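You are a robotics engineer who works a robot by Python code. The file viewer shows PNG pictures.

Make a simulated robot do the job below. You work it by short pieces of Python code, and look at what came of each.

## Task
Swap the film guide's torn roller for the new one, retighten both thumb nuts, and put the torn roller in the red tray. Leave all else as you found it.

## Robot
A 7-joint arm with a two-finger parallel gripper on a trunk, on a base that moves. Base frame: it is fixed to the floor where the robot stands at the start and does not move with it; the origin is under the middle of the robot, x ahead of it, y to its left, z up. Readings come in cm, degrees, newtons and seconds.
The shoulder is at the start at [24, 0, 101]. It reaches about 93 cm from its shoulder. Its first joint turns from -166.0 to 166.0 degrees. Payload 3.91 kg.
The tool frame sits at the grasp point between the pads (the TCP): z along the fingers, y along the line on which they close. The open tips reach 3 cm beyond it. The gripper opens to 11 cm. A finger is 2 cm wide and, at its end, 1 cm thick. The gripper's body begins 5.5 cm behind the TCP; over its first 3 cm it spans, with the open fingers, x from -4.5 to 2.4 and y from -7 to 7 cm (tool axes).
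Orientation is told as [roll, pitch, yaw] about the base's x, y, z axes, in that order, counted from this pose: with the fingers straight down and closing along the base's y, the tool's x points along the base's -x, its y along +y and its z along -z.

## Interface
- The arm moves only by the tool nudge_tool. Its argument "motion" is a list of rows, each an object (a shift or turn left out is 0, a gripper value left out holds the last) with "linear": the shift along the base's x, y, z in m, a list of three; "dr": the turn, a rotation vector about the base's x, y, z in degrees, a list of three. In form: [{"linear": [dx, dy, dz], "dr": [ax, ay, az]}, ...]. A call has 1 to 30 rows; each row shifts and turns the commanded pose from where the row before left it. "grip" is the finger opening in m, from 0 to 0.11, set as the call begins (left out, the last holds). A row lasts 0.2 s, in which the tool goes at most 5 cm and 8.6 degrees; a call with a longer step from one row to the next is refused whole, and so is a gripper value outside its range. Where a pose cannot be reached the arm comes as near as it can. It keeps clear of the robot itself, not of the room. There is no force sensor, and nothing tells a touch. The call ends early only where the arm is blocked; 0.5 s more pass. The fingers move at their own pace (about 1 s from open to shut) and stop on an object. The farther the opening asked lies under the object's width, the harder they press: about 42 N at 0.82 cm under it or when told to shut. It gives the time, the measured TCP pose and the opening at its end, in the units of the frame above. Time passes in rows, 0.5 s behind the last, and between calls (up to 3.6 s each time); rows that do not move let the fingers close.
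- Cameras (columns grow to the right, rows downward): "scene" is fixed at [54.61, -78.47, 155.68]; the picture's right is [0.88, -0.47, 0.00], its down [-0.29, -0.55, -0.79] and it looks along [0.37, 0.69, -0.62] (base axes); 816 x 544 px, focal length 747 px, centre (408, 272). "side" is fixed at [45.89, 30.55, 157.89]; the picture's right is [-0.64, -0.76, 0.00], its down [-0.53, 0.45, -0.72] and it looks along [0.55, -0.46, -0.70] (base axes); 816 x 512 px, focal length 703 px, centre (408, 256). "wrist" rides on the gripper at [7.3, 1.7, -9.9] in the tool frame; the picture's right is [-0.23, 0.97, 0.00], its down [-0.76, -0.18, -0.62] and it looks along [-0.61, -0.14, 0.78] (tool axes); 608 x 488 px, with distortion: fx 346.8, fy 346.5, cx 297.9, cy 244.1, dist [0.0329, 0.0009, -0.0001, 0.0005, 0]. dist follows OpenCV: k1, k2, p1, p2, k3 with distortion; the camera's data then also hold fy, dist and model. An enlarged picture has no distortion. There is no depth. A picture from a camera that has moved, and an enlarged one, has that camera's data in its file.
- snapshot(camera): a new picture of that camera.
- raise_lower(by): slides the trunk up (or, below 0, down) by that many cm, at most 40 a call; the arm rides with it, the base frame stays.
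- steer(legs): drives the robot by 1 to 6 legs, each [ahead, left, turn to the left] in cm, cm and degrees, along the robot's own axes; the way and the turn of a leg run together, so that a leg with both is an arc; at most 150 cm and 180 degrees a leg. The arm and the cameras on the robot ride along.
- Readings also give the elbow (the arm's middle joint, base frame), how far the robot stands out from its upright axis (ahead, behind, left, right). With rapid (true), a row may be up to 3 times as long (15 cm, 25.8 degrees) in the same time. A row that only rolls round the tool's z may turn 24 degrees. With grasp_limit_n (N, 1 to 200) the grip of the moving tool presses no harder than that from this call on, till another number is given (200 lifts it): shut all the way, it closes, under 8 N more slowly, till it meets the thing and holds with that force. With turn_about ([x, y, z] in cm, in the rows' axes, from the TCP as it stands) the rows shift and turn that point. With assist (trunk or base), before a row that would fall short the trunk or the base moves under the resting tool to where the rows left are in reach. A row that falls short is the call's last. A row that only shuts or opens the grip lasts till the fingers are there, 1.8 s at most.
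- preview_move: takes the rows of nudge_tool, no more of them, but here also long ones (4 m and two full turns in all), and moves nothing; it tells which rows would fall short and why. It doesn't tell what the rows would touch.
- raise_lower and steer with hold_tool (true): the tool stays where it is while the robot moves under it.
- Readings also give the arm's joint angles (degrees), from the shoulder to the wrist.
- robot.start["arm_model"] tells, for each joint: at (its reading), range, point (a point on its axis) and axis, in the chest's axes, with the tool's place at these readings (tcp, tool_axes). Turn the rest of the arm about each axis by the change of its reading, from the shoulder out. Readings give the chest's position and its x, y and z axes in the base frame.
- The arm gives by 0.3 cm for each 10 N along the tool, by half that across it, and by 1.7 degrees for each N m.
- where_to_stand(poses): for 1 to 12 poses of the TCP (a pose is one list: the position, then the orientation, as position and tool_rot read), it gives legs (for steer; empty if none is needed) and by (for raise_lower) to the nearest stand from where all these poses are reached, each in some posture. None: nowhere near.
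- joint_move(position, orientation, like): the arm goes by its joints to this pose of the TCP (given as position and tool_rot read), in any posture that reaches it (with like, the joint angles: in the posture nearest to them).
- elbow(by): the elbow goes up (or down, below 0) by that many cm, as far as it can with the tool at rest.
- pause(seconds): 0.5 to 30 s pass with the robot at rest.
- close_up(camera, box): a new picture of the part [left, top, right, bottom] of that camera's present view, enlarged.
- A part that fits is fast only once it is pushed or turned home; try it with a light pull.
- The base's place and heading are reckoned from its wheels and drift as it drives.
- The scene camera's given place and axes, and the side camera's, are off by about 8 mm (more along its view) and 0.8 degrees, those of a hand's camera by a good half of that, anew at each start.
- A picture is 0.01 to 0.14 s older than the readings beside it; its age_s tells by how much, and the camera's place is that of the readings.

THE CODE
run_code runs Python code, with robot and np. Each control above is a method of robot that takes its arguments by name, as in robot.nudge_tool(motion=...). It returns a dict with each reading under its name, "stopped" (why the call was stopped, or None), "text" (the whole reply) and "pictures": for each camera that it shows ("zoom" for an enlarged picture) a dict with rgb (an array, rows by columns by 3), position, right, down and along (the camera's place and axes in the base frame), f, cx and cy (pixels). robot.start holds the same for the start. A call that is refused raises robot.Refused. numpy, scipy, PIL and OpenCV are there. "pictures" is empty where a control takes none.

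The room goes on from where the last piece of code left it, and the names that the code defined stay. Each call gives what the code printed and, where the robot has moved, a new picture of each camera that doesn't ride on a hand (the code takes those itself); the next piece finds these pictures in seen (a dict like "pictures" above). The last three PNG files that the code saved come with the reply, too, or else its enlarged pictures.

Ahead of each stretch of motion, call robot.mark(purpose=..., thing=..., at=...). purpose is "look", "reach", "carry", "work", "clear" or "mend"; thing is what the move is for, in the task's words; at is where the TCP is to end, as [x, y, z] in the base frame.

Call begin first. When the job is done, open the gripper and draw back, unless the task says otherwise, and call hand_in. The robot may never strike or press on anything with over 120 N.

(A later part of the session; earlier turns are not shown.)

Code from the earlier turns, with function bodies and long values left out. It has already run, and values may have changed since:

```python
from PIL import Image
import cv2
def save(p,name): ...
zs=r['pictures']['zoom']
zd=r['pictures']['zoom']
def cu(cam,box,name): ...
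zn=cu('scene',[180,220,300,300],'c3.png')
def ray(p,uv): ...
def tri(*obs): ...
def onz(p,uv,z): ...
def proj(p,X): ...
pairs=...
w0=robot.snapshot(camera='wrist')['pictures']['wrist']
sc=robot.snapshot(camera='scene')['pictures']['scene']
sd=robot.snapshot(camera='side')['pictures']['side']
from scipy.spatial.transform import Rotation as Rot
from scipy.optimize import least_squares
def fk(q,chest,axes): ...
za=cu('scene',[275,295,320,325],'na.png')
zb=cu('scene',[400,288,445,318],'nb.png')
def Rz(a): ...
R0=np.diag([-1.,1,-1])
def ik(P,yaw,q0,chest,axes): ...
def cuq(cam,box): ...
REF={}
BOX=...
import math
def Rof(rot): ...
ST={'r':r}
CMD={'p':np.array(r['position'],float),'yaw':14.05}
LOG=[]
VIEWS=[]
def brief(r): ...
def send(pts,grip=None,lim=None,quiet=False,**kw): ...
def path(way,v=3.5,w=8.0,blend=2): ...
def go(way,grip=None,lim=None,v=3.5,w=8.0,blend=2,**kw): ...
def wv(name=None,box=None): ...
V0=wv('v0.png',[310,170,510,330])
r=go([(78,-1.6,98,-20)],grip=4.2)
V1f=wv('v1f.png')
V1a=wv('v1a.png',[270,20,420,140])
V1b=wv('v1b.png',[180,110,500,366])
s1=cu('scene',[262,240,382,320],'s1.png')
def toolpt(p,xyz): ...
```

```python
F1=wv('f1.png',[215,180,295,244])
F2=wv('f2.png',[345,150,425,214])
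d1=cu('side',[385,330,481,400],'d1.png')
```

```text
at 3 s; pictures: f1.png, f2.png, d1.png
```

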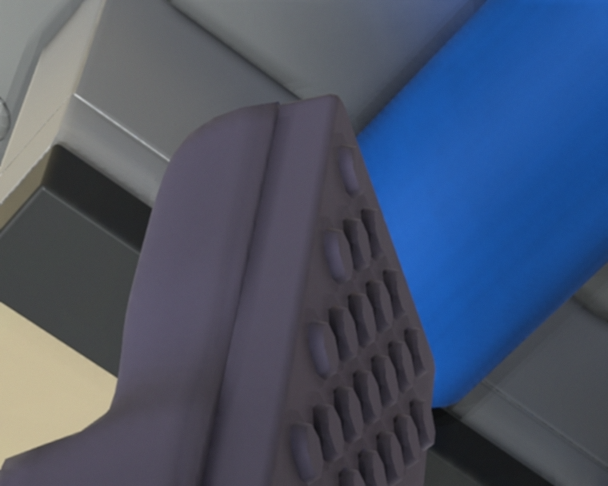

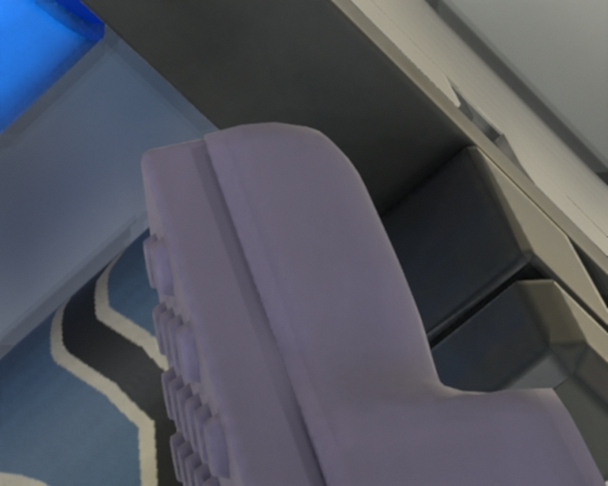

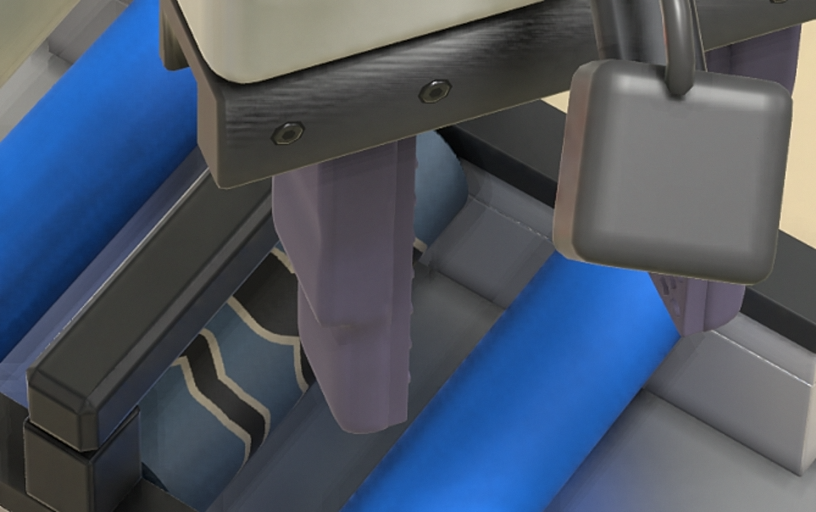

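```python
def crop(p,box,s=6,name=None,marks=()):
    im=Image.fromarray(p['rgb']).crop(box).resize(((box[2]-box[0])*s,(box[3]-box[1])*s),Image.BICUBIC)
    a=np.array(im)
    for m in marks:
        cv2.drawMarker(a,(int(round((m[0]-box[0])*s)),int(round((m[1]-box[1])*s))),(255,0,0),cv2.MARKER_CROSS,10,1)
    if name: Image.fromarray(a).save(name)
    return a
w0['tcp']=np.array(robot.start['position']);w0['rot']=np.array(robot.start['tool_rot']);w0['gap']=11.0
for p in (zs,za,zb,zn,s1,sc): p['cam']='scene'
for p in (zd,d1,sd): p['cam']='side'
for k,(c,b) in BOX.items(): REF[k]['cam']=c
for p in (s1,d1): p['tcp']=V1f['tcp'];p['rot']=V1f['rot'];p['gap']=4.25
# observations: (picture, point name, uv, sigma in px)
OBS=[(za,'nutA',(382,264),5),(zb,'nutB',(404,239),5),(zd,'nutA',(473,349),1.2),(zd,'nutB',(345,50),1.2),
(zs,'s1',(100,301),1.2),(zd,'s1',(465,467),1.2),(zs,'s2',(335,509),1.2),(zd,'s2',(631,247),1.2),(zs,'s4',(684,292),1.2),(zd,'s3',(174,282),1.2),
(V0,'s2',(66,144),1.2),(V0,'s4',(140,462),1.5),(V1a,'nutA',(244,386),1.2),(V1a,'s1',(255,124),1.2),(V1b,'s2',(60,160),1),(V1b,'s3',(557,170),1),(V1b,'nutB',(349,400),1),
(F1,'T+-',(338,94),5),(F1,'T--',(436,365),8),(F2,'T++',(141,152),5),
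(w0,'T+-',(186.5,208),1),(w0,'T--',(203,241),1.5),(w0,'T++',(451,151),1),(w0,'T-+',(450,192),1.5),
(d1,'T++',(407,421),4),(d1,'T+-',(683,336),4),(s1,'To-',(262,357),6)]
CAL={}
def corr(p,cal=None,dp=None):
    cal=cal or CAL;c=p.get('cam','wrist');x=cal[c];q=dict(p)
    Rc=np.array([p['right'],p['down'],p['along']]).T
    pos=np.array(p['position'])+Rc@x[:3];Rc=Rc@Rot.from_rotvec(np.radians(x[3:])).as_matrix()
    if c=='wrist':
        if dp is None: dp=cal.get('poses',{}).get(tuple(p['tcp']),np.zeros(6))
        Rd=Rot.from_rotvec(np.radians(dp[3:])).as_matrix();pos=p['tcp']+dp[:3]+Rd@(pos-p['tcp']);Rc=Rd@Rc
    q['position']=pos;q['right'],q['down'],q['along']=Rc.T
    return q
PTS={}
def ba(verbose=True,extra=None):
    global CAL
    names=sorted({o[1] for o in OBS if o[1][0]!='T'});keys=sorted({tuple(o[0]['tcp']) for o in OBS if 'tcp' in o[0]})
    x0=[np.zeros(18),np.array([0.95,0.05,3.0]),np.zeros(6*len(keys))]
    for n in names:
        ob=[(corr(o[0]) if CAL else o[0],o[2]) for o in OBS if o[1]==n]
        x0.append(PTS[n] if n in PTS else (tri(*ob)[0] if len(ob)>1 else onz(*ob[0],83)))
    x0=np.concatenate(x0)
    def unpack(x):
        cal={'scene':x[:6],'side':x[6:12],'wrist':x[12:18],'fing':x[18:21],'poses':{k:x[21+6*i:27+6*i] for i,k in enumerate(keys)}}
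        b=21+6*len(keys);return cal,{n:x[b+3*i:b+3*i+3] for i,n in enumerate(names)}
    def f(x,show=False):
        cal,P=unpack(x);a,e,h=cal['fing'];res=[]
        for p,n,uv,s in OBS:
            if n[0]=='T':
                sy=1 if n[2]=='+' else -1
                loc=[0,sy*(p['gap']/2+0.85),2.85] if n[1]=='o' else [a if n[1]=='+' else -a,sy*(p['gap']/2+e),h]
                dp=cal['poses'][tuple(p['tcp'])]
                X=p['tcp']+dp[:3]+Rot.from_rotvec(np.radians(dp[3:])).as_matrix()@Rof(p['rot'])@np.array(loc)
            else: X=P[n]
            d=(proj(corr(p,cal),X)-uv)/s;res+=list(d)
            if show and np.abs(d).max()>1.5: print('  resid',n,p.get('cam','wrist'),uv,d*s)
        res+=list(x[:12]/0.9)+list(x[12:18]/0.5)+[(a-0.95)/0.06,(e-0.05)/0.05,(h-3)/0.06]
        for k in keys: res+=list(cal['poses'][k]/np.array([.05,.05,.05,.1,.1,.1]))
        for n in ('s2','s3','s4'): res.append((P[n][2]-P['s1'][2])/0.02)
        res.append((P['nutA'][2]-P['nutB'][2])/0.02)
        if extra: res+=list(extra(P,cal))
        return np.array(res)
    s=least_squares(f,x0);CAL,P=unpack(s.x);PTS.update(P)
    sig=np.sqrt(np.diag(np.linalg.pinv(s.jac.T@s.jac)));sc_,sp=unpack(sig)
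    if verbose:
        f(s.x,True);print('cost',2*s.cost,'n',len(s.fun)-len(x0))
        for k in ('scene','side','wrist','fing'): print(k,CAL[k],sc_[k])
        for n in names: print(n,P[n],sp[n])
ba()
```

```text
resid T-- wrist (436, 365) [ -9.5  -12.47]
  resid T++ wrist (141, 152) [-7.96 -7.15]
  resid T+- wrist (186.5, 208) [1.82 1.83]
  resid T-- wrist (203, 241) [2.29 1.37]
  resid T++ wrist (451, 151) [1.74 2.  ]
cost 39.10089181882928 n 40
scene [-0.47 -0.63  0.59  0.94 -0.37 -0.38] [0.55 0.56 0.49 0.31 0.31 0.21]
side [-0.21  0.01 -0.37 -0.5  -0.38  0.13] [0.45 0.43 0.4  0.29 0.31 0.25]
wrist [-0.72 -0.24 -0.13 -0.01 -0.13  0.5 ] [0.07 0.07 0.1  0.22 0.26 0.18]
fing [0.93 0.07 2.99] [0.02 0.02 0.06]
nutA [77.51  0.25 88.62] [0.07 0.06 0.12]
nutB [94.02 -6.17 88.62] [0.12 0.1  0.12]
s1 [76.    1.85 82.71] [0.08 0.08 0.14]
s2 [ 79.5  -11.86  82.71] [0.09 0.09 0.14]
s3 [92.05  6.04 82.71] [0.15 0.12 0.14]
s4 [95.56 -7.68 82.71] [0.15 0.13 0.14]
at 3 s; pictures: none, as the robot has not moved
```

```python
robot.mark(purpose='reach',thing='near thumb nut',at=[77.5,0.25,93.2])
r=go([(77.42,0.15,93.2,-62)])
def zoomat(X,name=None,half=50):
    f=wv();u,v=proj(corr(f),X);VIEWS.pop()
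    return wv(name,[u-half,v-half*0.8,u+half,v+half*0.8])
V2f=wv('v2f.png')
V2a=zoomat(PTS['nutA'],'v2a.png')
V2b=zoomat(PTS['s1'],'v2b.png')
print(proj(corr(V2a),PTS['nutA']),proj(corr(V2b),PTS['s1']),[proj(corr(V2f),PTS[k]) for k in ('s2','s3','s4','nutB')])
```

```text
t 5.3 pos [77.59, 0.09, 93.24] rot [0.0, 0.0, -62.0] gap 4.25 q [-37.0, 95.7, 70.4, 128.4, 73.0, 101.6, 162.0] | cmd [77.42  0.15 93.2 ] -62.0 stopped None
[305.68 246.58] [306.   244.91] [array([294.54, 279.32]), array([595.02,  94.52]), array([499.14, 279.08]), array([534.25, 323.1 ])]
at 5 s; pictures: scene, side, v2f.png, v2a.png, v2b.png
```

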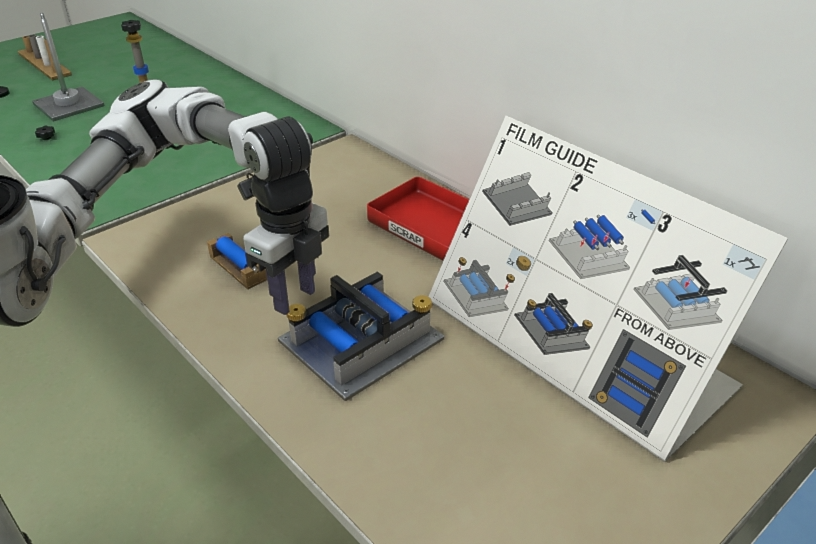

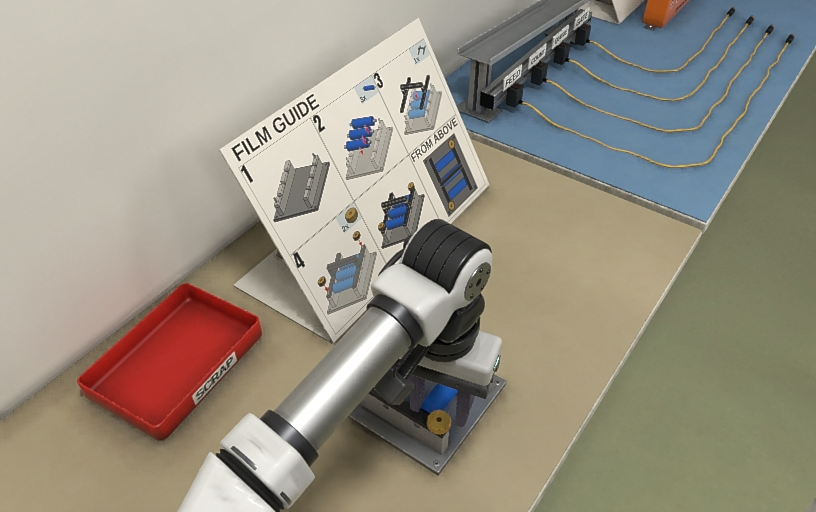

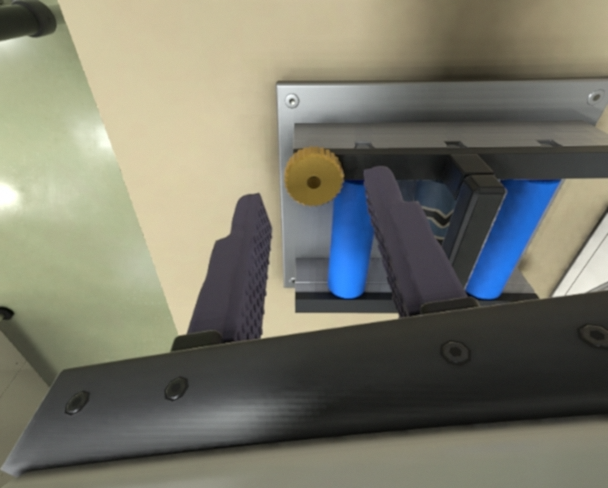

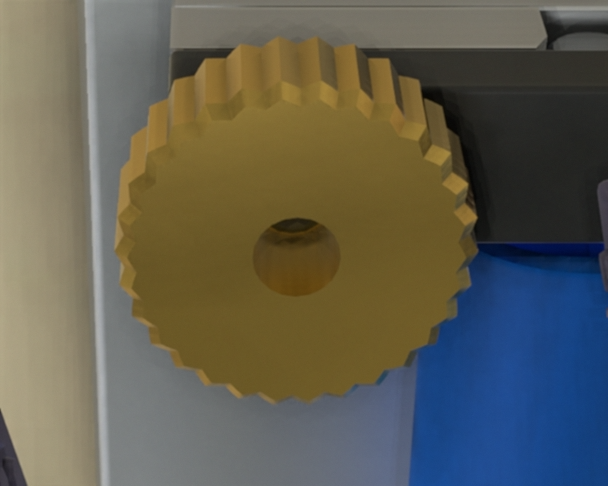

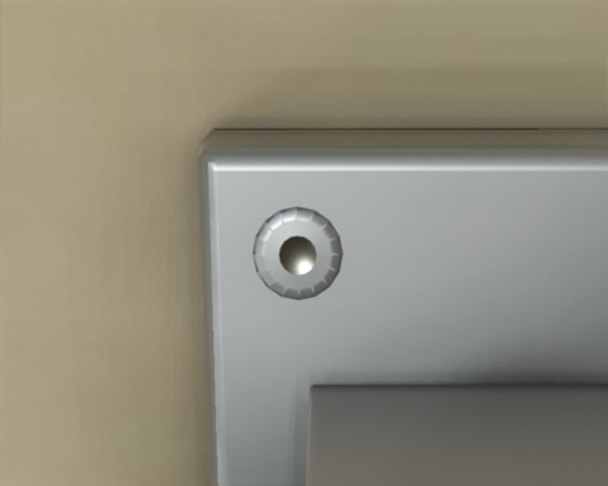

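```python
V2c=wv('v2c.png',[240,180,380,292])
V2d=wv('v2d.png',[528,60,608,124])
s2=cu('scene',[245,265,335,325],'s2.png')
s2['cam']='scene';s2['tcp']=V2f['tcp'];s2['rot']=V2f['rot'];s2['gap']=4.25
```

```text
at 5 s; pictures: v2c.png, v2d.png, s2.png
```

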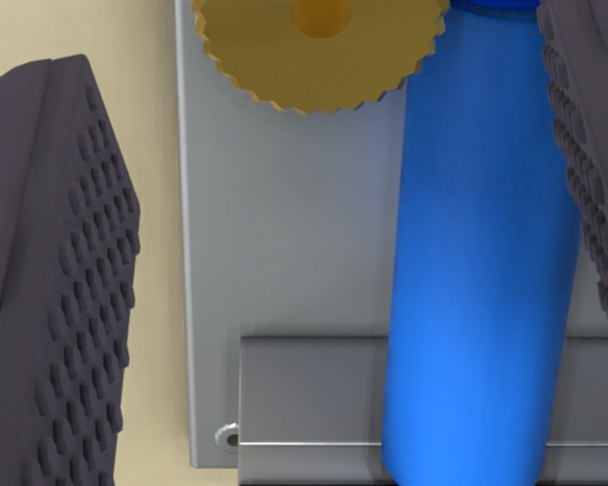

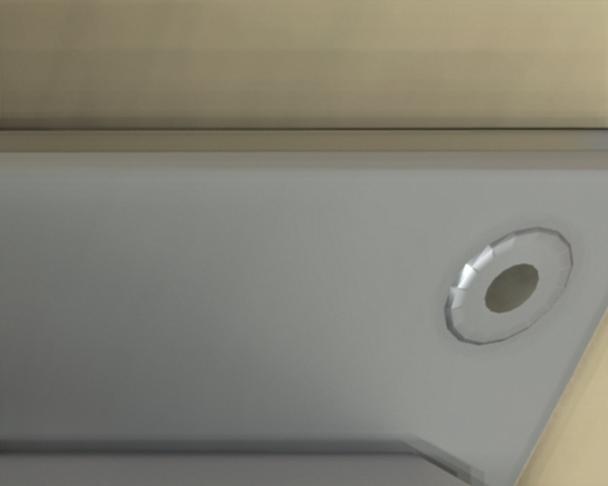

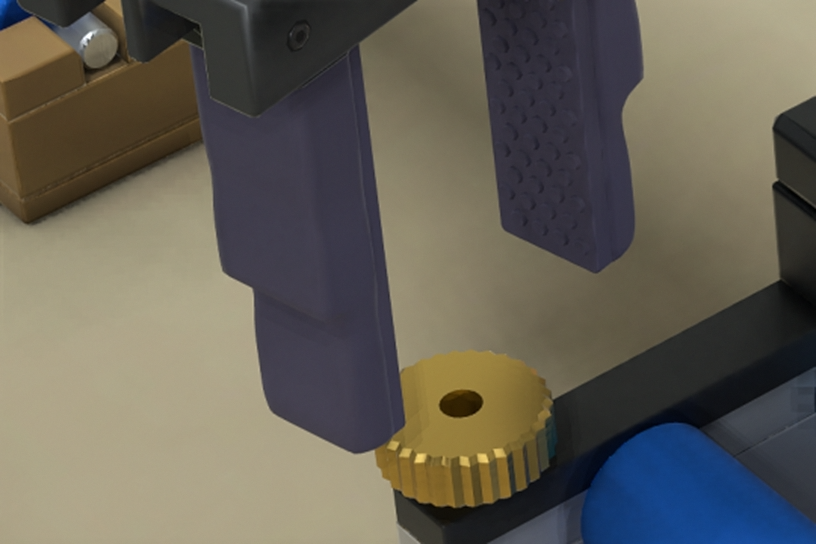

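```python
OBS+=[(V2a,'nutA',(297,257),1.5),(V2b,'s1',(298,255),1.5),(V2c,'s2',(236,439),2),(V2d,'s3',(512,288),2),
(s2,'T++',(502,231),3),(s2,'T-+',(597,273),3),(s2,'T--',(404,428),4),(s2,'nutA',(461,404),2)]
def extra(P,cal):
    c=(P['s1']+P['s4'])/2
    return np.r_[(c-(P['s2']+P['s3'])/2)[:2]/0.02,(c-(P['nutA']+P['nutB'])/2)[:2]/0.02,(np.linalg.norm(P['s1']-P['s4'])-np.linalg.norm(P['s2']-P['s3']))/0.02]
ba(extra=extra)
def frame():
    global GC,GY,RG
    GC=(PTS['nutA']+PTS['nutB'])/2;GC[2]=0
    u=PTS['s3']-PTS['s1']+PTS['s4']-PTS['s2'];v=PTS['s1']-PTS['s2']+PTS['s3']-PTS['s4']
    GY=(np.degrees(np.arctan2(u[1],u[0]))+np.degrees(np.arctan2(v[1],v[0]))-90)/2;RG=Rz(GY)
frame();print(GC,GY)
def G(X): return RG.T@(np.array(X)-GC)
def W(g): return RG@np.array(g,float)+GC
for k in PTS: print(k,G(PTS[k]))
pairs['bar_end_near_x-y-']=((285,377),(622,208));pairs['bar2']=((307,393),(611,228));pairs['bar3']=((459,44),(188,210));pairs['bar4']=((479,58),(205,191))
for k,(a,b) in pairs.items():
    X,e=tri((corr(zs),a),(corr(zd),b));print(k,G(X),e)
print('table',G(tri((corr(V2b),(212,131)),(corr(zs),(70,315)))[0]),G(tri((corr(zd),(471,499)),(corr(zs),(70,315)))[0]))
```

```text
resid T+- wrist (338, 94) [-7.82 -5.97]
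  resid T-- wrist (436, 365) [-10.89 -14.06]
  resid T++ wrist (141, 152) [-12.43  -6.6 ]
  resid T+- wrist (186.5, 208) [1.38 1.76]
  resid T++ wrist (451, 151) [2.   1.99]
  resid T++ scene (502, 231) [ 4.63 -0.3 ]
cost 58.126772933192655 n 61
scene [-0.32 -0.8   0.51  0.82 -0.4  -0.26] [0.49 0.52 0.43 0.29 0.27 0.16]
side [-0.39  0.44 -0.23 -0.18 -0.2   0.11] [0.35 0.35 0.37 0.23 0.24 0.21]
wrist [-0.61 -0.31 -0.05 -0.23 -0.47  0.42] [0.05 0.06 0.08 0.14 0.16 0.15]
fing [0.93 0.06 2.98] [0.02 0.02 0.06]
nutA [77.52  0.18 88.65] [0.04 0.04 0.08]
nutB [94.03 -6.3  88.64] [0.08 0.08 0.08]
s1 [75.99  1.75 82.8 ] [0.05 0.05 0.09]
s2 [ 79.51 -11.97  82.79] [0.05 0.06 0.09]
s3 [92.04  5.87 82.8 ] [0.09 0.07 0.09]
s4 [95.56 -7.85 82.79] [0.09 0.08 0.09]
[85.78 -3.06  0.  ] 14.391748130862432
nutA [-7.19  5.19 88.65]
nutB [ 7.19 -5.19 88.64]
s1 [-8.28  7.08 82.8 ]
s2 [-8.29 -7.08 82.79]
s3 [ 8.28  7.09 82.8 ]
s4 [ 8.29 -7.08 82.79]
nutA [-7.19  5.19 88.68] [0.02 0.02]
nutB [ 7.18 -5.19 88.65] [0.01 0.01]
screw1 [-8.25  7.09 82.77] [0. 0.]
screw2 [-8.28 -7.1  82.8 ] [0.01 0.01]
plate_c1 [-9.09  7.9  82.66] [0.03 0.03]
plate_c2 [-9.08 -7.94 82.65] [0.01 0.01]
bar_end_near_x-y- [-8.49 -5.22 87.95] [0.12 0.12]
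bar_end far [ 8.15  5.75 87.14] [0.08 0.08]
handle y+ x- [-0.56  5.91 90.31] [0.12 0.12]
handle y+ x+ [ 0.56  5.88 90.28] [0.14 0.14]
handle y- x- [-0.57 -5.73 90.47] [0.1 0.1]
handle y- x+ [ 0.52 -5.78 90.47] [0.1 0.1]
bar2 [-7.88 -5.11 86.46] [0.18 0.18]
bar3 [ 8.15  5.75 87.14] [0.08 0.08]
bar4 [ 8.14  4.5  87.2 ] [0.05 0.05]
table [-9.1   7.96 82.  ] [-9.13  7.88 82.08]
at 5 s; pictures: none, as the robot has not moved
```

```python
off=np.mean([np.array(l[2])-l[0] for l in LOG],0)*0.85;print(off, CAL['poses'])
CMD['p']=CMD['p']+off;LOG.clear()
A=PTS['nutA'].copy();B=PTS['nutB'].copy();ZG=90.6
robot.mark(purpose='reach',thing='near thumb nut',at=[A[0],A[1],ZG])
r=go([(A[0],A[1],ZG,-62)],grip=3.5,v=1.3)
V3a=zoomat(A,'v3a.png',half=75);print(proj(corr(V3a),A))
s3=cu('scene',BOX['sA'][1],'s3.png')
```

```text
[ 0.13  0.03 -0.  ] {(np.float64(42.73), np.float64(-28.3), np.float64(101.23)): array([ 0.,  0.,  0., -0., -0.,  0.]), (np.float64(68.12), np.float64(-14.58), np.float64(101.21)): array([ 0.  , -0.01, -0.  , -0.02, -0.  , -0.03]), (np.float64(77.59), np.float64(0.09), np.float64(93.24)): array([ 0.04,  0.02, -0.04, -0.  ,  0.01,  0.02]), (np.float64(78.14), np.float64(-1.46), np.float64(97.96)): array([-0.04, -0.01,  0.04, -0.01, -0.01,  0.01])}
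t 6.7 pos [77.56, 0.07, 90.64] rot [0.0, 0.0, -62.0] gap 3.51 q [-37.5, 93.8, 73.8, 130.0, 76.4, 99.9, 161.8] | cmd [77.52  0.18 90.6 ] -62.0 stopped None
[307.71 245.52]
at 7 s; pictures: scene, side, v3a.png, s3.png
```

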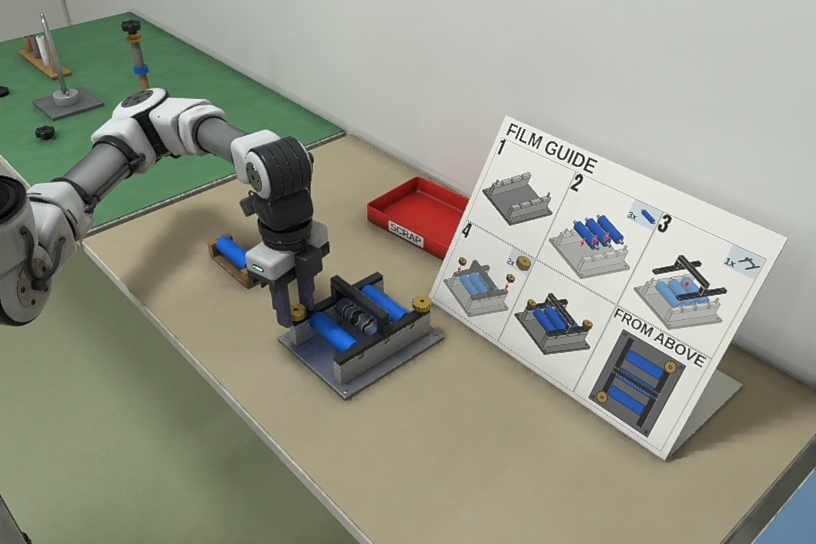

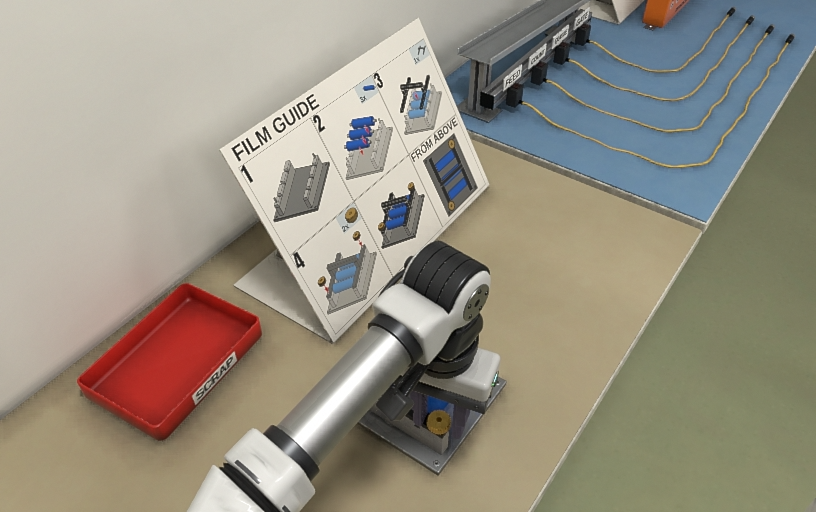

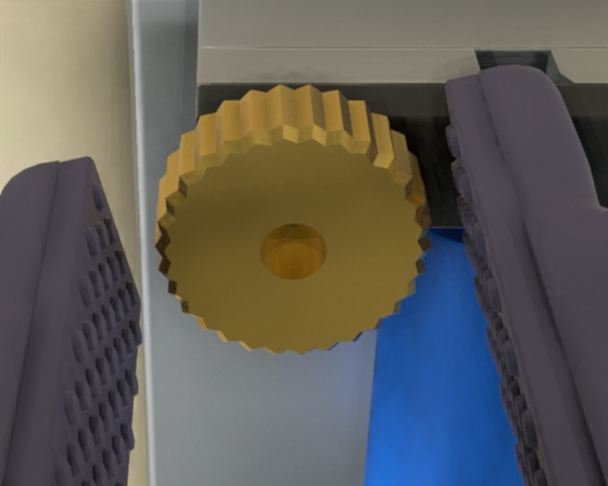

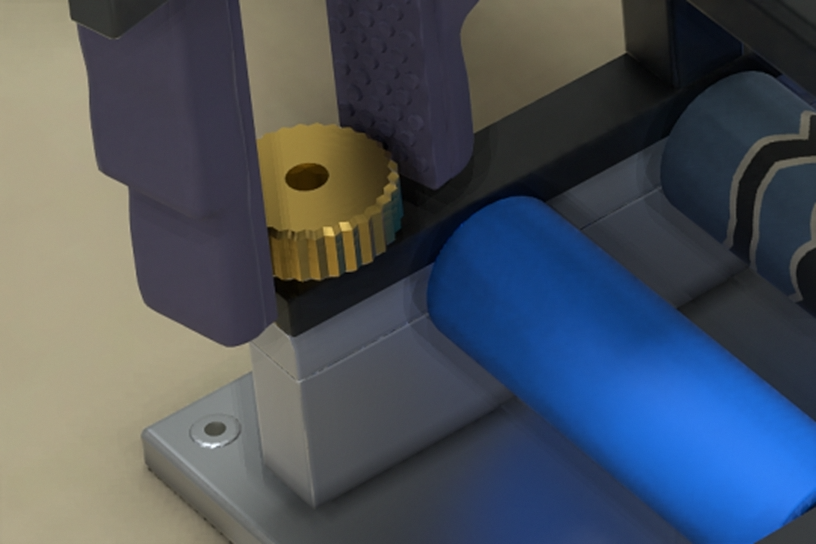

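```python
s3['cam']='scene';s3['tcp']=V3a['tcp'];s3['rot']=V3a['rot'];s3['gap']=3.51
OBS+=[(V3a,'nutA',(294,251),1.2),(V3a,'T+-',(92,156),3),(V3a,'T--',(140,300),4),(V3a,'T++',(444,82),3),(s3,'T-+',(435,190),3),(s3,'T--',(274,322),4),(s3,'nutA',(307,176),2),(s3,'s1',(215,429),2)]
ba(extra=extra);frame()
def rel(p,uv,z):
    q=corr(p,dp=np.zeros(6));X=onz(q,uv,z);return X-p['tcp'],Rof(p['rot']).T@(X-p['tcp'])
print(rel(V3a,(294,251),PTS['nutA'][2]),CAL['poses'][tuple(V3a['tcp'])])
print(rel(V2a,(297,257),PTS['nutA'][2]))
```

```text
resid T+- wrist (338, 94) [-24.44  -9.71]
  resid T-- wrist (436, 365) [-26.63 -19.98]
  resid T++ wrist (141, 152) [-24.34 -11.53]
  resid T+- wrist (92, 156) [13.55  5.9 ]
  resid T-- wrist (140, 300) [12.64  1.81]
  resid T++ wrist (444, 82) [12.96  4.89]
  resid T-+ scene (435, 190) [ 4.99 -1.85]
  resid T-- scene (274, 322) [ 8.74 -4.76]
cost 169.66681111697426 n 77
scene [-0.31 -0.8   0.53  0.83 -0.4  -0.24] [0.44 0.48 0.41 0.26 0.24 0.15]
side [-0.41  0.47 -0.22 -0.14 -0.17  0.15] [0.35 0.35 0.35 0.23 0.24 0.21]
wrist [-0.46 -0.27 -0.09 -0.22 -0.75  0.34] [0.04 0.05 0.08 0.13 0.16 0.14]
fing [0.92 0.08 2.99] [0.01 0.02 0.06]
nutA [77.54  0.18 88.69] [0.03 0.03 0.07]
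nutB [94.02 -6.33 88.69] [0.08 0.07 0.07]
s1 [76.01  1.73 82.84] [0.04 0.04 0.08]
s2 [ 79.5  -12.    82.84] [0.05 0.06 0.08]
s3 [92.03  5.83 82.84] [0.08 0.06 0.08]
s4 [95.55 -7.9  82.84] [0.08 0.08 0.08]
(array([-0.07,  0.03, -1.95]), array([ 0.06, -0.05,  1.95])) [ 0.04  0.06 -0.02  0.01  0.01 -0.01]
(array([-0.04,  0.07, -4.55]), array([ 0.08, -0.  ,  4.55]))
at 7 s; pictures: none, as the robot has not moved
```

```python
V3f=wv()
box=(200,130,480,380)
a=crop(V2f,box,3);b=crop(V3f,box,3);c=crop(V1f,box,3)
Image.fromarray(np.hstack([a,b])).save('cmp.png')
def tofull(p,uv):
    o,d=ray(p,uv);q=dict(V3f);q.update({k:p[k] for k in ('position','right','down','along')});return proj(q,o+d*10)
print(tofull(F1,(338,94)),tofull(F2,(141,152)),tofull(V2c,(87,54)),tofull(V3a,(92,156)),tofull(V3a,(444,82)))
for p in (F1,F2,V2c,V3a): print(p['f'],p['cx'],p['cy'])
```

```text
[259.54 192.38] [363.42 170.03] [259.91 192.47] [267.65 190.64] [354.52 172.3 ]
2634.8 629.3 486.9
2638.1 -355.6 714.3
1505.8 251.7 278.2
1408.2 214.8 373.1
at 7 s; pictures: cmp.png
```

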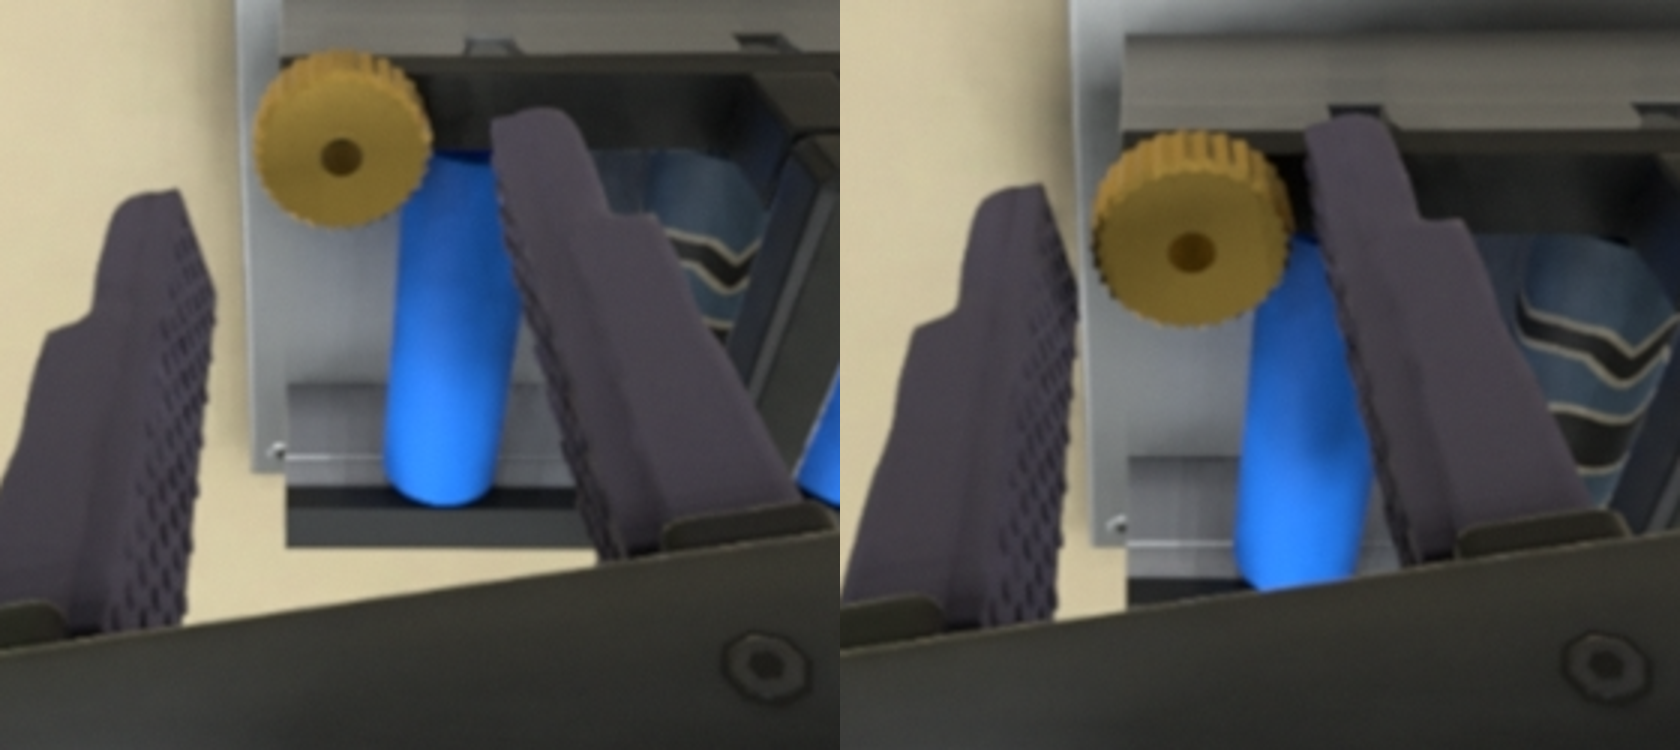

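```python
cm=[(w0,None,0),(V0,None,14.05),(V1f,np.array([78,-1.6,98])+off,-20),(V2f,np.array([77.42,.15,93.2])+off,-62),(V3f,CMD['p'],-62)]
for p,c,y in cm:
    R=Rof(p['rot']);Rc=np.array([p['right'],p['down'],p['along']]).T
    print('cam in tool (reading)',R.T@(p['position']-p['tcp']),'(cmd)',None if c is None else (Rz(y)@R0).T@(p['position']-c),np.round((Rz(y)@R0).T@Rc,4).T.ravel().tolist())
for i in range(3):
    q=robot.snapshot(camera='wrist');print(q['pictures']['wrist']['position'],q.get('position'))
```

```text
cam in tool (reading) [ 7.48  1.67 -9.94] (cmd) None [-0.2275, 0.9737, 0.002, -0.7622, -0.1768, -0.6227, -0.6061, -0.1432, 0.7824]
cam in tool (reading) [ 7.45  1.81 -9.95] (cmd) None [-0.2255, 0.9743, -0.0001, -0.7615, -0.1763, -0.6238, -0.6078, -0.1405, 0.7816]
cam in tool (reading) [ 7.37  1.78 -9.98] (cmd) [ 7.36  1.89 -9.97] [-0.2289, 0.9735, 0.0016, -0.7632, -0.1784, -0.621, -0.6042, -0.1433, 0.7837]
cam in tool (reading) [  7.54   1.69 -10.  ] (cmd) [  7.44   1.68 -10.04] [-0.2274, 0.9738, 0.0029, -0.7617, -0.176, -0.6234, -0.6066, -0.144, 0.7818]
cam in tool (reading) [ 7.49  1.55 -9.92] (cmd) [ 7.37  1.53 -9.96] [-0.2266, 0.974, 0.0025, -0.7631, -0.176, -0.6219, -0.6053, -0.1428, 0.7831]
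[ 75.41   7.41 100.56] None
[ 75.41   7.41 100.56] None
[ 75.41   7.41 100.56] None
at 7 s; pictures: none, as the robot has not moved
```

```python
CT=np.array([7.45,1.70,-9.96]);CR=Rot.from_matrix([ (Rof(p['rot']).T@np.array([p['right'],p['down'],p['along']]).T) for p,_,_ in cm]).mean().as_matrix()
def tie(p,tcp,rot):
    p['tcp']=np.array(tcp,float);p['rot']=np.array(rot,float)
    if p.get('cam','wrist')=='wrist':
        R=Rof(p['rot']);p['position']=p['tcp']+R@CT;p['right'],p['down'],p['along']=(R@CR).T
best={}
for p,c,y in cm:
    best[tuple(p['tcp'])]=(p['tcp'] if c is None else 0.6*c+0.4*p['tcp'],0.5*p['rot']+0.5*np.array([0,0,y]))
done=set()
for p in VIEWS+[w0,s1,d1,s2,s3]:
    if id(p) in done: continue
    done.add(id(p));tie(p,*best[tuple(p['tcp'])])
def posebest(loaded=False):
    r=ST['r'];k=0.0 if loaded else 0.6
    yaw=CMD['yaw']+((r['tool_rot'][2]-CMD['yaw']+180)%360-180)*(1 if loaded else 0.5)
    return k*CMD['p']+(1-k)*np.array(r['position']),np.array([r['tool_rot'][0]*.5,r['tool_rot'][1]*.5,yaw])
def wv(name=None,box=None,loaded=False):
    rr=robot.snapshot(camera='wrist') if box is None else robot.close_up(camera='wrist',box=[int(b) for b in box])
    p=rr['pictures']['wrist' if box is None else 'zoom'];p['gap']=ST['r']['finger_gap'];tie(p,*posebest(loaded));VIEWS.append(p)
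    if name: save(p,name)
    return p
def zoomat(X,name=None,half=50,loaded=False):
    f=dict(V3f);tie(f,*posebest(loaded));u,v=proj(corr(f),X)
    u=min(max(u,half),608-half);v=min(max(v,half*.8),488-half*.8)
    return wv(name,[u-half,v-half*0.8,u+half,v+half*0.8],loaded)
def fx(cam,box,name=None):
    p=cuq(cam,box);p['cam']=cam;p['gap']=ST['r']['finger_gap'];tie(p,*posebest())
    if name: save(p,name)
    return p
ba(extra=extra);frame()
print(rel(V3a,(294,251),PTS['nutA'][2]),V3a['tcp'],CAL['poses'][tuple(V3a['tcp'])])
print(rel(V2a,(297,257),PTS['nutA'][2]),V2a['tcp'],CAL['poses'][tuple(V2a['tcp'])])
print(GC,GY)
```

```text
cost 22.303264072645486 n 77
scene [-0.29 -0.88  0.15  0.81 -0.39 -0.45] [0.45 0.48 0.41 0.26 0.24 0.15]
side [-0.54  0.38 -0.4  -0.16 -0.14 -0.04] [0.35 0.35 0.35 0.23 0.24 0.21]
wrist [-0.59 -0.29 -0.11 -0.29 -0.42  0.33] [0.04 0.05 0.08 0.13 0.16 0.14]
fing [0.95 0.08 2.98] [0.01 0.02 0.06]
nutA [77.55  0.15 88.66] [0.03 0.03 0.07]
nutB [94.12 -6.32 88.67] [0.08 0.07 0.07]
s1 [76.02  1.7  82.8 ] [0.04 0.04 0.08]
s2 [ 79.57 -12.04  82.79] [0.05 0.06 0.08]
s3 [92.09  5.87 82.8 ] [0.08 0.06 0.08]
s4 [95.65 -7.88 82.8 ] [0.08 0.08 0.08]
(array([ 0.06,  0.01, -1.95]), array([-0.02,  0.06,  1.95])) [77.54  0.14 90.62] [-0.05 -0.02 -0.02 -0.    0.01 -0.  ]
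(array([-0.  ,  0.02, -4.55]), array([0.02, 0.01, 4.55])) [77.57  0.15 93.22] [-0.01 -0.03 -0.02 -0.01  0.06  0.02]
[85.84 -3.08  0.  ] 14.525064448842109
at 7 s; pictures: none, as the robot has not moved
```

```python
A=PTS['nutA'].copy();B=PTS['nutB'].copy()
def hold(n=1): return [tuple(np.r_[CMD['p'],CMD['yaw']])]*n
def spin(dyaw,dz=0,xy=None,w=20,ease=(6,13),end=(10,)):
    """rows for a roll about the tool axis with a thread's rise"""
    tot=abs(dyaw);e=[x for x in ease];f=list(end)
    if sum(e)+sum(f)>tot: e=[];f=[]
    rest=tot-sum(e)-sum(f);n=math.ceil(rest/w)
    st=np.cumsum(e+[rest/n]*n+f)/tot
    p0=CMD['p'].copy();p1=p0+[0,0,dz]
    if xy is not None: p1[:2]=xy
    return [tuple(np.r_[p0+(p1-p0)*s,CMD['yaw']+dyaw*s]) for s in st]
pts=spin(324,0.15)
rows=[];p=CMD['p'].copy();y=CMD['yaw']
for q in pts: rows.append({'linear':[float(v) for v in (np.array(q[:3])-p)/100],'dr':[0,0,float(q[3]-y)]});p=np.array(q[:3]);y=q[3]
print(robot.preview_move(motion=rows)['text'])
robot.mark(purpose='work',thing='near thumb nut',at=[A[0],A[1],ZG+0.15])
r=send([(A[0]+0.02,A[1]+0.03,ZG,-62)],grip=1.4)
V4=zoomat(A,'v4.png',half=50)
```

```text
every row is in reach
t 7.5 pos [77.61, 0.1, 90.65] rot [-0.1, 0.0, -61.9] gap 2.57 q [-37.5, 93.8, 73.8, 129.9, 76.5, 99.9, 161.9] | cmd [77.57  0.18 90.6 ] -62.0 stopped None
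at 8 s; pictures: scene, side, v4.png
```

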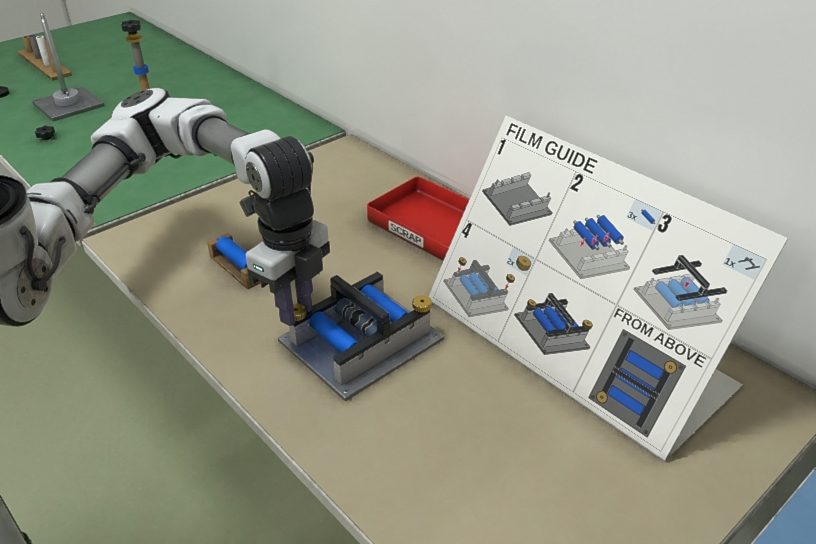

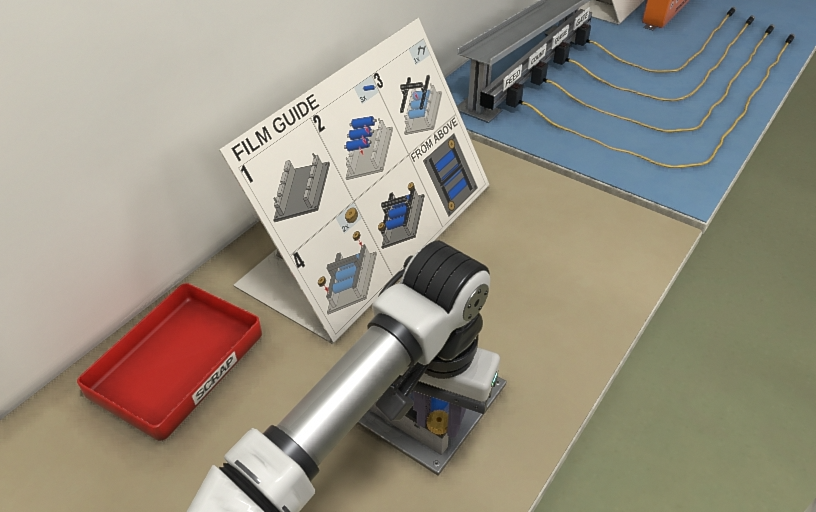

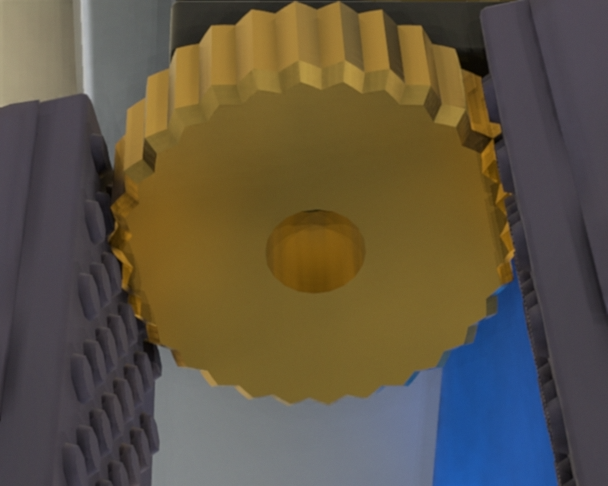

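```python
r=send(spin(324,0.15,ease=(4,8,14),w=20))
V5=zoomat(A,'v5.png',half=50,loaded=True)
s5=fx('scene',BOX['sA'][1],'s5.png')
d5=fx('side',BOX['dA'][1],'d5.png')
```

```text
t 12.2 pos [77.45, 0.25, 90.69] rot [0.0, -0.2, -98.1] gap 2.55 q [-41.3, 110.0, 81.1, 130.1, 69.0, 83.7, -157.1] | cmd [77.57  0.18 90.75] 262.0 stopped None
at 12 s; pictures: scene, side, v5.png, s5.png, d5.png
```

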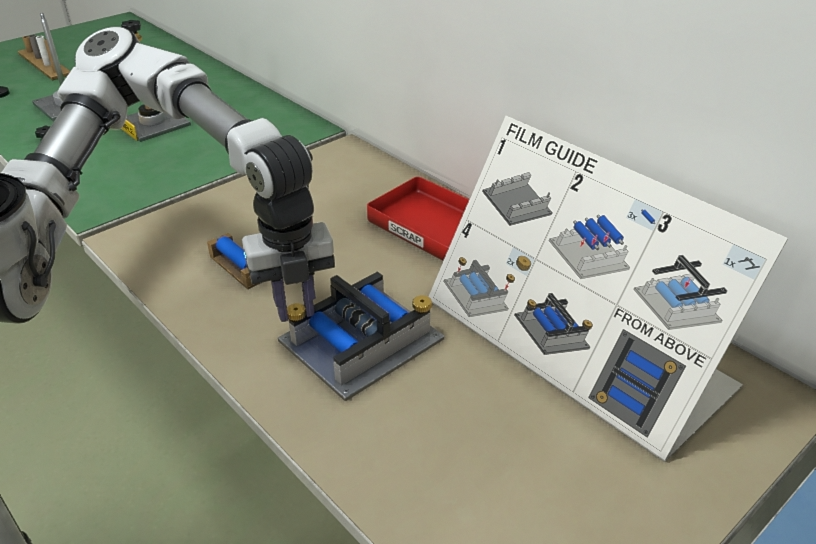

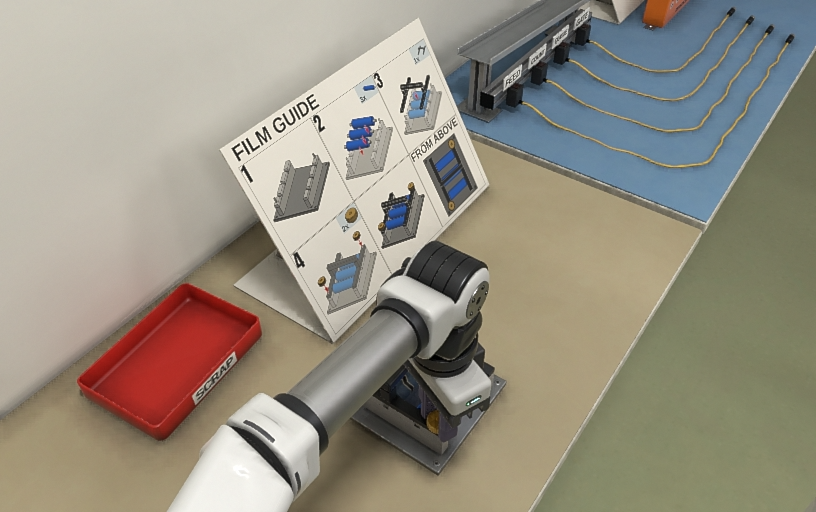

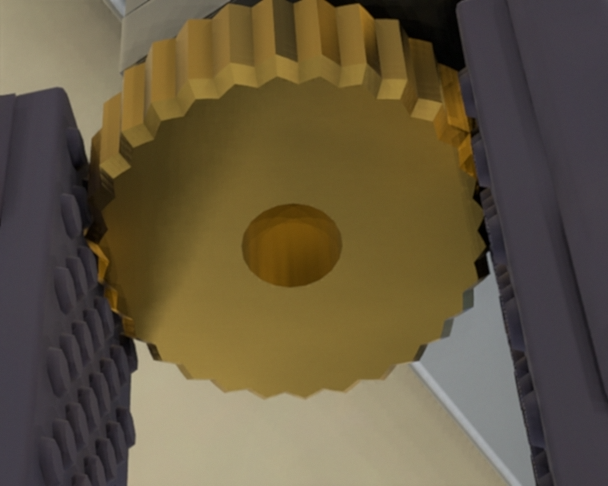

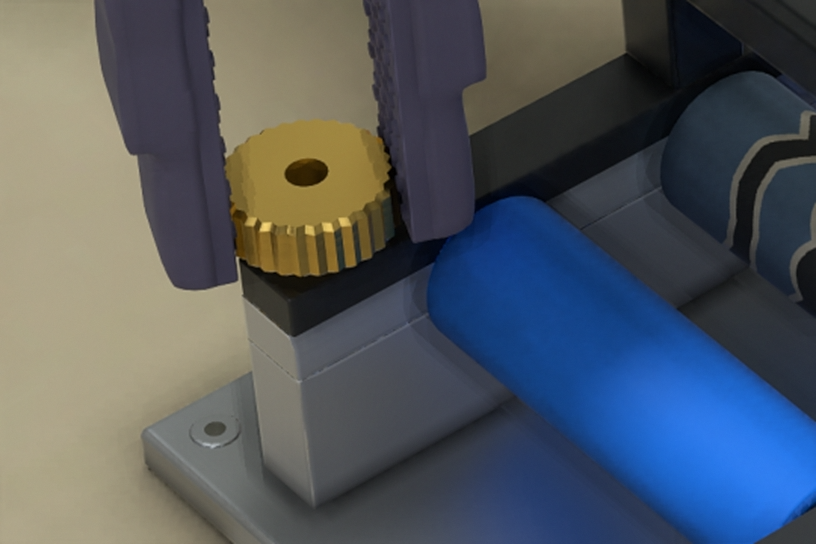

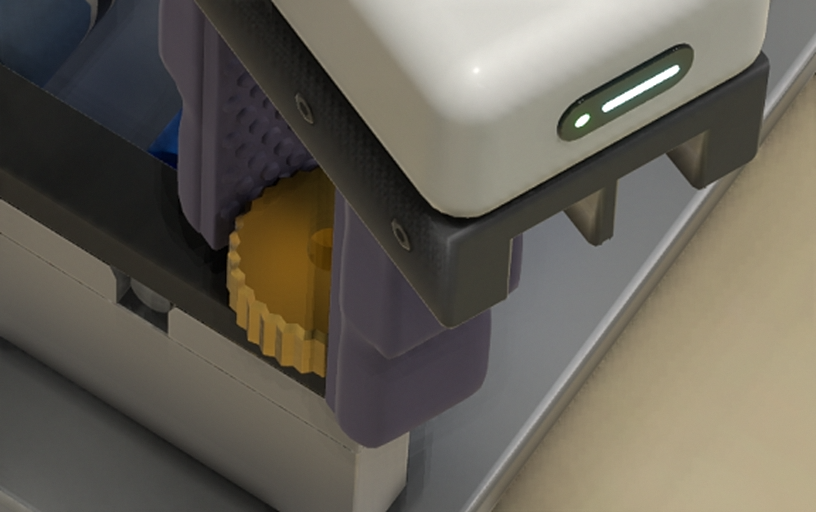

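```python
def holectr(p,guess,rad=30):
    a=p['rgb'].astype(float);g=a.sum(2);u,v=int(guess[0]),int(guess[1])
    sub=g[v-rad:v+rad,u-rad:u+rad];th=(np.median(np.r_[sub[0],sub[-1],sub[:,0],sub[:,-1]])+np.percentile(sub,8))/2
    m=(sub<th).astype(np.uint8);n,lab,st,c=cv2.connectedComponentsWithStats(m);i=1+np.argmax(st[1:,4])
    cnt=max(cv2.findContours((lab==i).astype(np.uint8),cv2.RETR_EXTERNAL,cv2.CHAIN_APPROX_NONE)[0],key=len)
    e=cv2.fitEllipse(cv2.convexHull(cnt));return np.array(e[0])+[u-rad,v-rad],e[1]
h0=holectr(REF['sA'],(307,176));h1=holectr(s5,(306,172));print(h0,h1)
c=corr(s5);kA=proj(c,A+[0,0,1])-proj(c,A);print(kA,(h1[0]-h0[0])[1]/kA[1])
def circ(p,X,r,n=24): return [proj(corr(p),np.array(X)+[r*np.cos(t),r*np.sin(t),0]) for t in np.linspace(0,2*np.pi,n,endpoint=False)]
ims=[]
for p,b in ((V1a,(205,345,285,425)),(V2a,(247,205,347,305))):
    s=8 if b[2]-b[0]==80 else 6
    a=crop(p,b,s);a=np.clip(a*1.5,0,255).astype(np.uint8)
    for d,col in ((0.9,(255,0,0)),(1.1,(0,255,0)),(1.3,(0,0,255))):
        for m in circ(p,A-[0,0,d],0.24): cv2.circle(a,(int((m[0]-b[0]+.5)*s),int((m[1]-b[1]+.5)*s)),2,col,-1)
    ims.append(a[:600,:600])
Image.fromarray(np.hstack(ims)).save('stud.png')
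```

```text
(array([306.52, 176.54]), (27.1889705657959, 43.40671920776367)) (array([305.99, 172.18]), (27.298425674438477, 43.65568542480469))
[ -5.83 -49.87] 0.08739412005102287
at 12 s; pictures: stud.png
```

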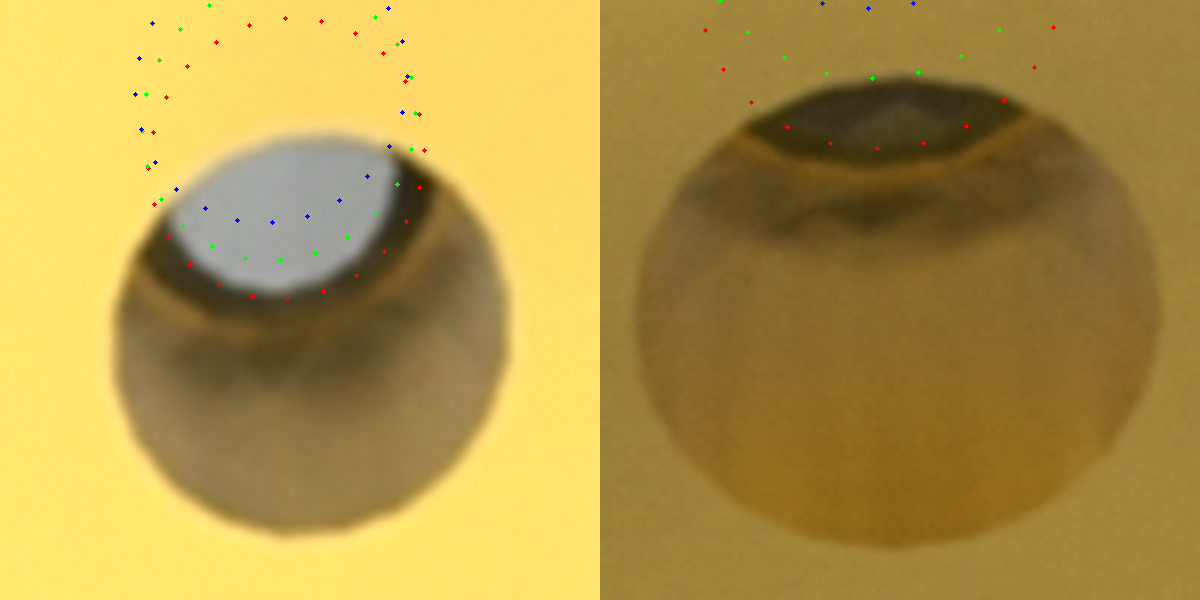

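```python
NUT={'A':{'X':A,'box':BOX['sA'][1],'h0':h0[0],'turn':324.,'rise':0.087}}
hB=holectr(REF['sB'],proj(corr(REF['sB']),B));print(hB)
NUT['B']={'X':B,'box':BOX['sB'][1],'h0':hB[0],'turn':0.,'rise':0.}
def rise(n,name=None,guess=None):
    N=NUT[n];p=fx('scene',N['box'],name);c=corr(p);k=proj(c,N['X']+[0,0,1])-proj(c,N['X'])
    g=N['turn']/3600 if guess is None else guess
    h,ax=holectr(p,N['h0']+k*g);d=h-N['h0'];z=d[1]/k[1]
    print(n,'turned',round(N['turn']),'thread rise',round(N['turn']/3600,3),'seen rise',round(z,3),'side px',round(d[0]-k[0]*z,1),'ellipse',np.round(ax,0))
    N['rise']=z;return z
def unscrew(n,y0,y1,bias=0.15,regrip=True):
    N=NUT[n];xy=N['X'][:2]
    if regrip:
        zt=ZG+N['turn']/3600
        send(hold()+spin(y0-CMD['yaw'],zt-CMD['p'][2],xy=xy,w=23.5,ease=(10,),end=(10,)),grip=3.3,quiet=True)
    send(hold(),grip=1.4,quiet=True)
    d=y1-CMD['yaw']
    r=send(spin(d,d/3600+bias,w=22,ease=(8,16) if regrip else (4,8,14)));N['turn']+=d
    return rise(n,'nut.png')
robot.mark(purpose='work',thing='near thumb nut',at=[A[0],A[1],ZG+0.3])
unscrew('A',-64,266)
for l in LOG[-3:]: print(l)
```

```text
(array([454.95, 189.77]), (26.94649314880371, 42.24821853637695))
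t 21.5 pos [77.53, 0.09, 90.85] rot [-0.2, 0.0, -94.0] gap 2.57 q [-41.3, 110.5, 80.9, 130.0, 68.5, 83.7, -160.9] | cmd [77.55  0.15 90.93] 266.0 stopped None
A turned 654 thread rise 0.182 seen rise 0.179 side px -0.0 ellipse [27. 44.]
(array([77.55,  0.15, 90.69]), -64.0, [77.55, 0.08, 90.79], [-0.2, 0.1, -64.2], 3.27, [-37.9, 94.8, 74.4, 130.1, 76.0, 98.6, 164.2])
(array([77.55,  0.15, 90.69]), -64.0, [77.6, 0.11, 90.78], [-0.1, 0.1, -64.1], 2.57, [-37.9, 94.8, 74.4, 130.0, 76.1, 98.6, 164.2])
(array([77.55,  0.15, 90.93]), 266.00000000000006, [77.53, 0.09, 90.85], [-0.2, 0.0, -94.0], 2.57, [-41.3, 110.5, 80.9, 130.0, 68.5, 83.7, -160.9])
at 21 s; pictures: scene, side, nut.png
```

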